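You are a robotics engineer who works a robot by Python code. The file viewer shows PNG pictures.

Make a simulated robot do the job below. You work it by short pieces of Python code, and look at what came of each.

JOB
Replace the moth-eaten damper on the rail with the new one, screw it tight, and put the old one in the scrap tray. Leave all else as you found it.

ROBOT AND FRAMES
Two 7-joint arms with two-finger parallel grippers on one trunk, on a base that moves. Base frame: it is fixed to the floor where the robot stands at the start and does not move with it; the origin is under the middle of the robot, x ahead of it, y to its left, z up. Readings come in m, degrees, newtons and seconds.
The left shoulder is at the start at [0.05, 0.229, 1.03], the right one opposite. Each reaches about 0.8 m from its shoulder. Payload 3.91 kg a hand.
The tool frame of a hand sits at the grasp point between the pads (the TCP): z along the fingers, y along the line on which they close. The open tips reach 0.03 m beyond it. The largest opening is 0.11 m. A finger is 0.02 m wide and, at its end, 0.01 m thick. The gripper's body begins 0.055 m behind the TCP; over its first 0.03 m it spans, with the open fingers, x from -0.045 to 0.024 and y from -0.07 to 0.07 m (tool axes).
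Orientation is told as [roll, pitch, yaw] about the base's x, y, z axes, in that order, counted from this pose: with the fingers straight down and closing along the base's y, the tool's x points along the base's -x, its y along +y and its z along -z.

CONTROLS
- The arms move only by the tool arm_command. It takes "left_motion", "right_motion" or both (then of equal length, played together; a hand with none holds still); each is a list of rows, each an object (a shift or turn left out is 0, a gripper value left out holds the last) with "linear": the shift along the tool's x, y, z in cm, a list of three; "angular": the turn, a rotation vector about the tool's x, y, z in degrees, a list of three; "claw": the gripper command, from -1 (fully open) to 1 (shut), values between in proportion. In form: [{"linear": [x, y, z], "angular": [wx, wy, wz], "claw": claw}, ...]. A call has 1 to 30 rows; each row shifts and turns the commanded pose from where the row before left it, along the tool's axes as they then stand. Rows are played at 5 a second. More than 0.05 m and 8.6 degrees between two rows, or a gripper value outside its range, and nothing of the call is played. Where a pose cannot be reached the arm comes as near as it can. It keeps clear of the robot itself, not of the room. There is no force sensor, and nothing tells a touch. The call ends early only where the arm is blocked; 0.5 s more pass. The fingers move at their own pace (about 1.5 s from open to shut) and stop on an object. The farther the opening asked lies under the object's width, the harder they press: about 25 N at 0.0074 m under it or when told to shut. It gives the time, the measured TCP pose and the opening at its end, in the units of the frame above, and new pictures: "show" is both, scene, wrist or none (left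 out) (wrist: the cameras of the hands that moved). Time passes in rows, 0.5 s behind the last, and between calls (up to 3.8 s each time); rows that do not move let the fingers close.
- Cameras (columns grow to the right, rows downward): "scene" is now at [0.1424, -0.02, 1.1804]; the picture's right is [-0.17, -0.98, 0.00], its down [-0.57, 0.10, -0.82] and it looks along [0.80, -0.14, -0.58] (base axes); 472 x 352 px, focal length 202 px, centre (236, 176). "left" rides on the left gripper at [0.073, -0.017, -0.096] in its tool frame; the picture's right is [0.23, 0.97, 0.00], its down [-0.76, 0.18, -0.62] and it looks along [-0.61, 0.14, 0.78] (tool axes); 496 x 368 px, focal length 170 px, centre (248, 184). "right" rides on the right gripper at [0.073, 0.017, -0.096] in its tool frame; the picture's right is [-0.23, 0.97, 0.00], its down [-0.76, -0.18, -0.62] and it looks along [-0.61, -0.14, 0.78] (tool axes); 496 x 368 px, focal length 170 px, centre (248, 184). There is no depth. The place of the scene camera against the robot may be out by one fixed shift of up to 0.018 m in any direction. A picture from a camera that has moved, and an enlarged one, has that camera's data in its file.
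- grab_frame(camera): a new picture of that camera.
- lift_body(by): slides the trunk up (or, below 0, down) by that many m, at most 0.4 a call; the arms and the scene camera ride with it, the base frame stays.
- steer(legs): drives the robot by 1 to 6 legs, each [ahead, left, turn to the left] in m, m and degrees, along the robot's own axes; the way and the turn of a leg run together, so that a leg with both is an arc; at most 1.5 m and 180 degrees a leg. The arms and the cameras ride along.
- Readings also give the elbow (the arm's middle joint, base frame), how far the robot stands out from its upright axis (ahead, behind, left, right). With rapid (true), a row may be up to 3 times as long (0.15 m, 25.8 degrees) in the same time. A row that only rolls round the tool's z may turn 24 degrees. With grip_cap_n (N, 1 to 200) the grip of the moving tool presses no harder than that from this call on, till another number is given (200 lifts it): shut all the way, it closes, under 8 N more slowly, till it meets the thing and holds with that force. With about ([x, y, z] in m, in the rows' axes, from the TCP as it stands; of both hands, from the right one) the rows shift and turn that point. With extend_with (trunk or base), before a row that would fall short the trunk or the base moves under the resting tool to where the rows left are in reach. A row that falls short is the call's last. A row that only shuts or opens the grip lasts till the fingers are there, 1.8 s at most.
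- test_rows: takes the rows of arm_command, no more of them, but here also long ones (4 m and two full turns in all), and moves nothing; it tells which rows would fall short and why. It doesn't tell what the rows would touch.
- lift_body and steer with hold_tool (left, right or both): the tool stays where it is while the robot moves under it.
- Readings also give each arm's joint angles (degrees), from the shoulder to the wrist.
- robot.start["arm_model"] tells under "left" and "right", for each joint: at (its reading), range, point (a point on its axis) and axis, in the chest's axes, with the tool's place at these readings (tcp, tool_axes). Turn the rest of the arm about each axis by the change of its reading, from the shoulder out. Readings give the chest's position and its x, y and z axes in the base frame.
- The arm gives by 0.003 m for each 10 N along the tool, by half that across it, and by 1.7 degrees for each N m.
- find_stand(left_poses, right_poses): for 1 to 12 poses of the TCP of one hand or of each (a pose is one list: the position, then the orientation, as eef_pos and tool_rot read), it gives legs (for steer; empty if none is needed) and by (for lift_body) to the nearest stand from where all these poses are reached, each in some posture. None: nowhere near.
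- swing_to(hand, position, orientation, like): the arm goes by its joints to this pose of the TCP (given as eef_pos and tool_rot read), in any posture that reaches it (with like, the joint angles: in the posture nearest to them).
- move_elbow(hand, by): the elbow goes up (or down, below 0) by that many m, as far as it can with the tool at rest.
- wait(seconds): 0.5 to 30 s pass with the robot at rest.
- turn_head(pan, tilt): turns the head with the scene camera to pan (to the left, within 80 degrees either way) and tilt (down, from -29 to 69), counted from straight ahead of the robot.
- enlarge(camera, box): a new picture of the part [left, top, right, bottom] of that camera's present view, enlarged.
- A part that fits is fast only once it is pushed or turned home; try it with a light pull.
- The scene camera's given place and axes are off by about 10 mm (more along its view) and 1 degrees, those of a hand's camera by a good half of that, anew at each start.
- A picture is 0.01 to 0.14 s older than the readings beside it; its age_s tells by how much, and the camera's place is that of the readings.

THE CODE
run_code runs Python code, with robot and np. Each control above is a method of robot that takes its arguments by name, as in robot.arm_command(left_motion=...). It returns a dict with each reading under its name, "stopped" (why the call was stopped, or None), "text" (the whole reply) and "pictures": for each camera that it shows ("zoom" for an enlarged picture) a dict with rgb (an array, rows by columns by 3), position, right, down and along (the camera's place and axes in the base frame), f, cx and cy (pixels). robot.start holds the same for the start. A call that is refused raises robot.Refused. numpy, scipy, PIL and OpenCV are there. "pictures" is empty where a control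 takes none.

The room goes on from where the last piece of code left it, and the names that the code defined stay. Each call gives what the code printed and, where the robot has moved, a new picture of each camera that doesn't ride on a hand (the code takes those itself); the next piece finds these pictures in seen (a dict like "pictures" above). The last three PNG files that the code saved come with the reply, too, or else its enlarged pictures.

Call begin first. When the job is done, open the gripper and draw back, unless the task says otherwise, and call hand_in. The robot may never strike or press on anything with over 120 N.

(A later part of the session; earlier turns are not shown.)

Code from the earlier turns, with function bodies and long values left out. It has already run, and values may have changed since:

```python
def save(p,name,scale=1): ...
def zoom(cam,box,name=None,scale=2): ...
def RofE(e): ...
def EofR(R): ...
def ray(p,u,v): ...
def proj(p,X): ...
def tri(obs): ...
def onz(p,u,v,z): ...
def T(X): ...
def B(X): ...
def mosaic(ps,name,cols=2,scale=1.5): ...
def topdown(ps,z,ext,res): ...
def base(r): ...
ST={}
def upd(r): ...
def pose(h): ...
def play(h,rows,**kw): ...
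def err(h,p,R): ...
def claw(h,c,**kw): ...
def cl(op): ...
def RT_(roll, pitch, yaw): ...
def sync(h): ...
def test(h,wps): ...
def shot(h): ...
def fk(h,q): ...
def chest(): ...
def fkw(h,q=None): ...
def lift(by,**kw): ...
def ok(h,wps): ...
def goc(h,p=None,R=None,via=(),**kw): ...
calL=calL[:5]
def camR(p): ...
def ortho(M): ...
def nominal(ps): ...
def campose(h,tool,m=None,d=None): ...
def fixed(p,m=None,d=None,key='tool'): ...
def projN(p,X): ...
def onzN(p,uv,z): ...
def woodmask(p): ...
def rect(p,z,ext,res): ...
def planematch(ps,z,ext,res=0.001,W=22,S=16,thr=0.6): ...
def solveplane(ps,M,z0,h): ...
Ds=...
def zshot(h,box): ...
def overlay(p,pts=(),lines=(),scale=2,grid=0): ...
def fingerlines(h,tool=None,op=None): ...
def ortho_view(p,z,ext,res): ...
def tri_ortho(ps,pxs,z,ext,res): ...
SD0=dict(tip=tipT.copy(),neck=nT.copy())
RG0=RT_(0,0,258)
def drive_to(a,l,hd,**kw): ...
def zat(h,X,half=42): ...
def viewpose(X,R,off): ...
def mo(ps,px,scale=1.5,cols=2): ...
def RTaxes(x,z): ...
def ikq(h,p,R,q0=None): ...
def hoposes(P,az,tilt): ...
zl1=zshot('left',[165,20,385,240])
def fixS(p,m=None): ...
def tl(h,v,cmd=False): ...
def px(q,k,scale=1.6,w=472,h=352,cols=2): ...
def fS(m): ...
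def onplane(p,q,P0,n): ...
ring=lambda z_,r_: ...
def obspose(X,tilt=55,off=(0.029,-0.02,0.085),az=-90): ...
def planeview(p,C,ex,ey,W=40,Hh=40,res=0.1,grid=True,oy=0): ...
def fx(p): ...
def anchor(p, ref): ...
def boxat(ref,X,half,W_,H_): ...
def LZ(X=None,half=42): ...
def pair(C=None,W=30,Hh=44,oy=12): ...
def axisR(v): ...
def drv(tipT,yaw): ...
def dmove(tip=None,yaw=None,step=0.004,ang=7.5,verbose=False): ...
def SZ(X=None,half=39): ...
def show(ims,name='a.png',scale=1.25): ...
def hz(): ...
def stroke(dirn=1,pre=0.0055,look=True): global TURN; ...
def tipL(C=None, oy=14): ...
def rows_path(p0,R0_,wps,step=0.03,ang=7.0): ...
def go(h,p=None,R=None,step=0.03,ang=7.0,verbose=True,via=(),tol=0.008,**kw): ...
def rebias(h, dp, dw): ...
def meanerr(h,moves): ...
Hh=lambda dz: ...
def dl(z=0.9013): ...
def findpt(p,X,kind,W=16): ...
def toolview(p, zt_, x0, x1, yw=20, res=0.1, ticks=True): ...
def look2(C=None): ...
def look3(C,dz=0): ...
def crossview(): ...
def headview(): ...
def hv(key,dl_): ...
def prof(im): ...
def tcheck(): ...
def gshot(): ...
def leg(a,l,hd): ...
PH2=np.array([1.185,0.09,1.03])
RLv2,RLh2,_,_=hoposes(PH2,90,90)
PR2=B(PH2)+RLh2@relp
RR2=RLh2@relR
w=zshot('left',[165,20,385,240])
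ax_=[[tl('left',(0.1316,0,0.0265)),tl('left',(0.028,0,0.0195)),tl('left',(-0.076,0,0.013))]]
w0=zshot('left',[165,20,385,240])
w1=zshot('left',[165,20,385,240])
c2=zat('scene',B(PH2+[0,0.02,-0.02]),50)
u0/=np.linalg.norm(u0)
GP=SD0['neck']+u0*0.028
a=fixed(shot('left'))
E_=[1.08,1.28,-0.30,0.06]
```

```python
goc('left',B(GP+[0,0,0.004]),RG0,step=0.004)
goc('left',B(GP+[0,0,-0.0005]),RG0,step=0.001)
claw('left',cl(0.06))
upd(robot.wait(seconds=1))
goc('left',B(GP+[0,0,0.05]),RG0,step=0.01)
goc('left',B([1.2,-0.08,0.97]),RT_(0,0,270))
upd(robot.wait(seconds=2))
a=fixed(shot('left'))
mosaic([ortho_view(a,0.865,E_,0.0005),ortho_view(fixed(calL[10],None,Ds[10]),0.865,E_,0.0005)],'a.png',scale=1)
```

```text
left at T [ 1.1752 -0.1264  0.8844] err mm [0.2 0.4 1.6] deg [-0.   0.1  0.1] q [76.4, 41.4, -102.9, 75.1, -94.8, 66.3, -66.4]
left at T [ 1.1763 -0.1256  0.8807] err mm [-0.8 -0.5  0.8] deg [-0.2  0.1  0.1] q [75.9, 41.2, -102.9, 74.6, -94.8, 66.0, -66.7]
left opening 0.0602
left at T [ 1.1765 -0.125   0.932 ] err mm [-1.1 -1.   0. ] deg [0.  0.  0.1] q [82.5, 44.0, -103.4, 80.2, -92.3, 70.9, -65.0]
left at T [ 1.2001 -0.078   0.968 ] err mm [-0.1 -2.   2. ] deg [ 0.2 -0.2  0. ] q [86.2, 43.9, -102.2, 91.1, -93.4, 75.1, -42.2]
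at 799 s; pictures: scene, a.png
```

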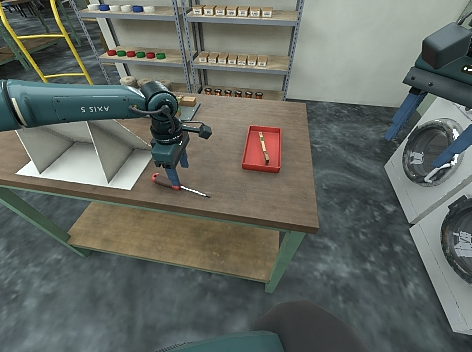

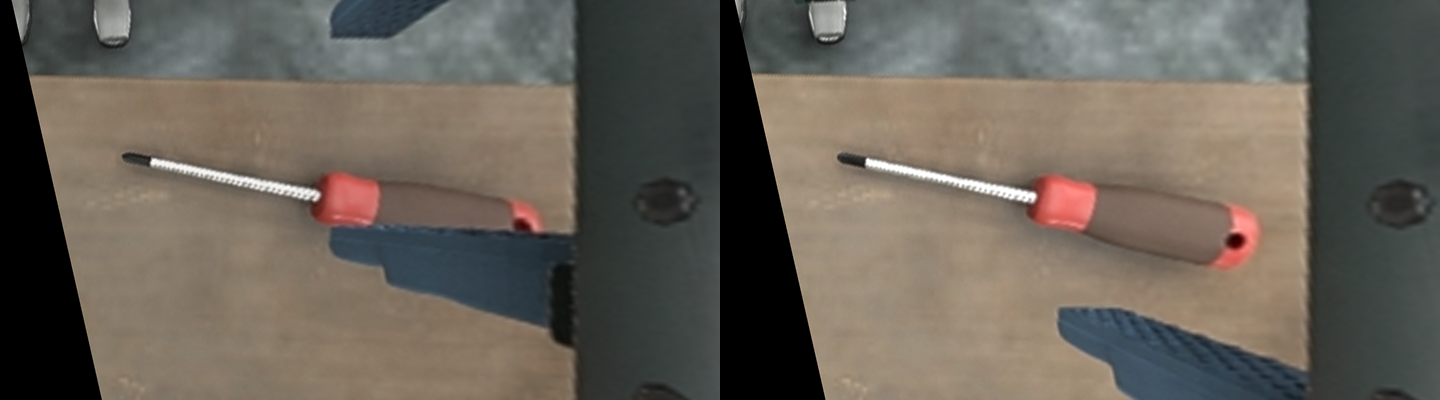

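```python
goc('left',B([1.3,-0.03,1.15]),RT_(0,0,230),via=[(B([1.22,-0.06,1.08]),RT_(0,0,260))])
claw('left',-1);claw('right',-1)
drive_to(1.85,0.15,180)
goc('left',B([1.50,-0.15,1.12]),RT_(0,0,220))
r=upd(robot.turn_head(pan=15,tilt=35));sc=r['pictures']['scene']
def zs_(X,half):
    u_,v_=proj(sc,B(X));return zshot('scene',[u_-half,v_-half*.75,u_+half,v_+half*.75])
mosaic([sc,zs_([0.76,-0.31,0.9],39),zs_([0.95,0.16,0.87],39),zs_([1.15,-0.2,0.9],70)],'a.png',scale=1.6)
```

```text
left at T [ 1.2992 -0.0301  1.1471] err mm [0.8 0.1 2.9] deg [ 0.1 -0.1 -0.2] q [105.6, 48.4, -92.6, 115.5, -76.9, 93.5, -62.8]
left opening 0.1102
right opening 0.1097
None (array([1.8533, 0.1505]), -179.89999999999998)
left at T [ 1.5014 -0.1507  1.1192] err mm [-1.4  0.7  0.8] deg [ 0.1 -0.4 -0.1] q [102.1, 74.5, -92.0, 125.5, -81.9, 95.8, -88.8]
at 808 s; pictures: scene, a.png
```

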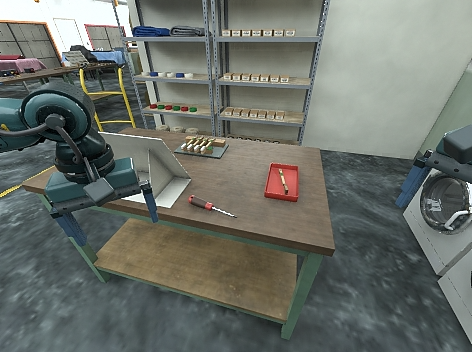

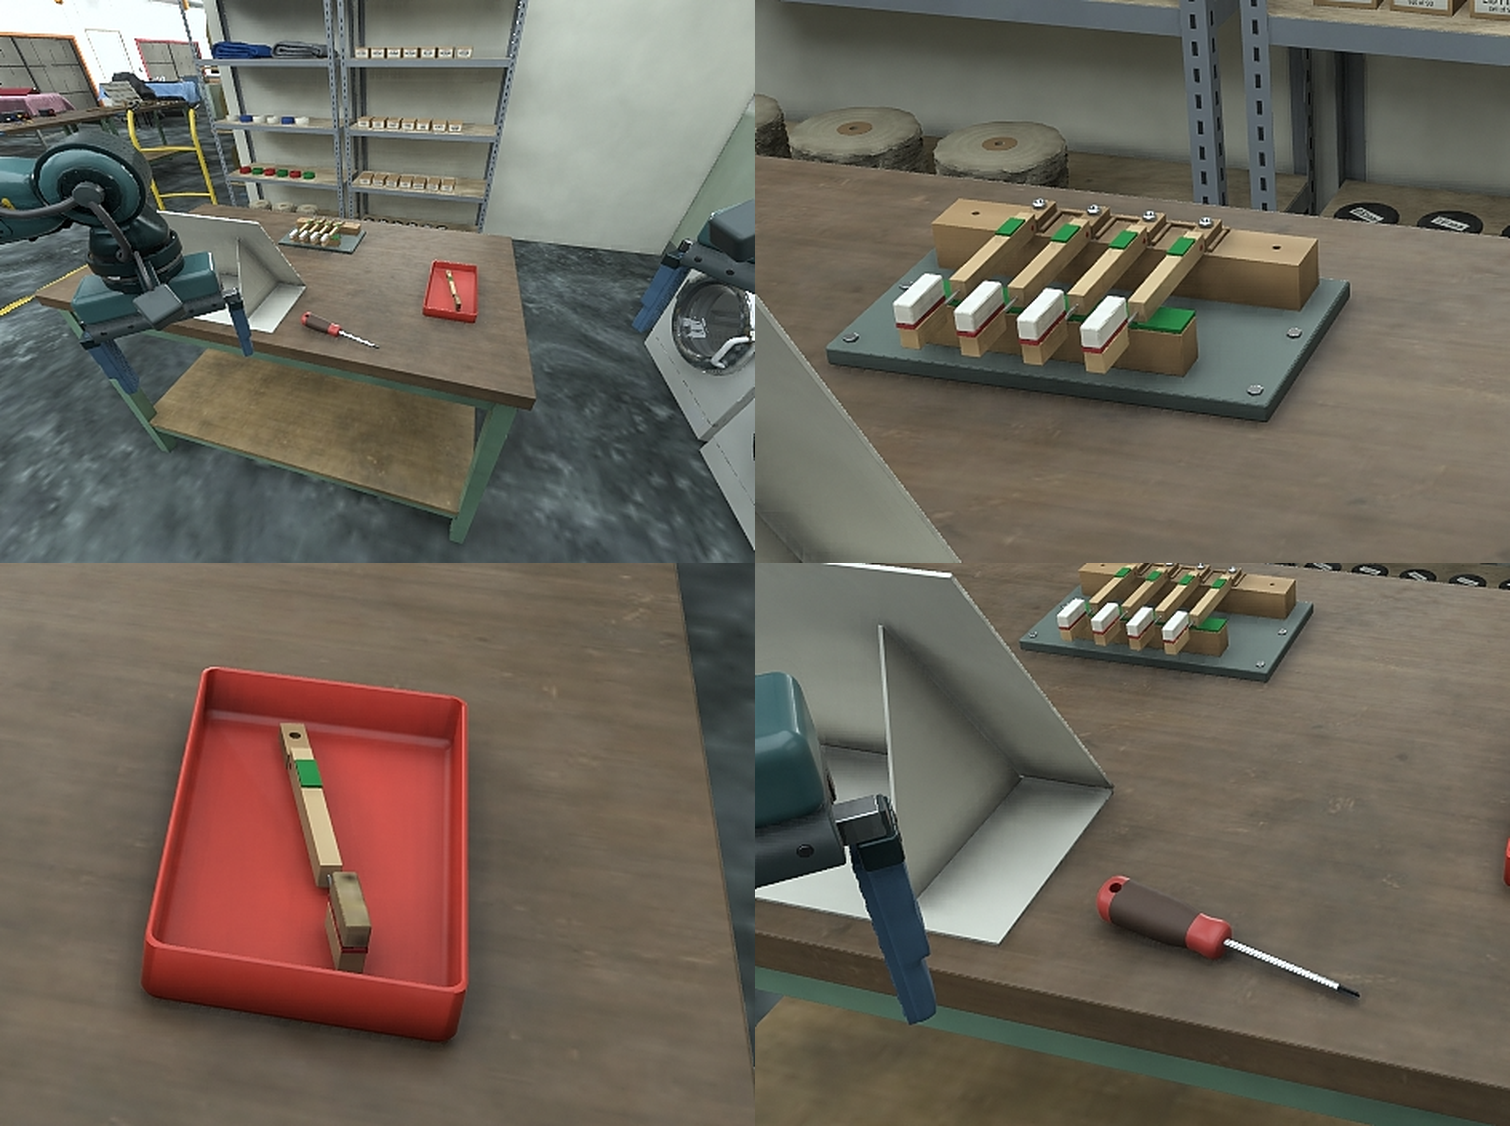

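Request:
hand_in()

```text
Handed in.
```

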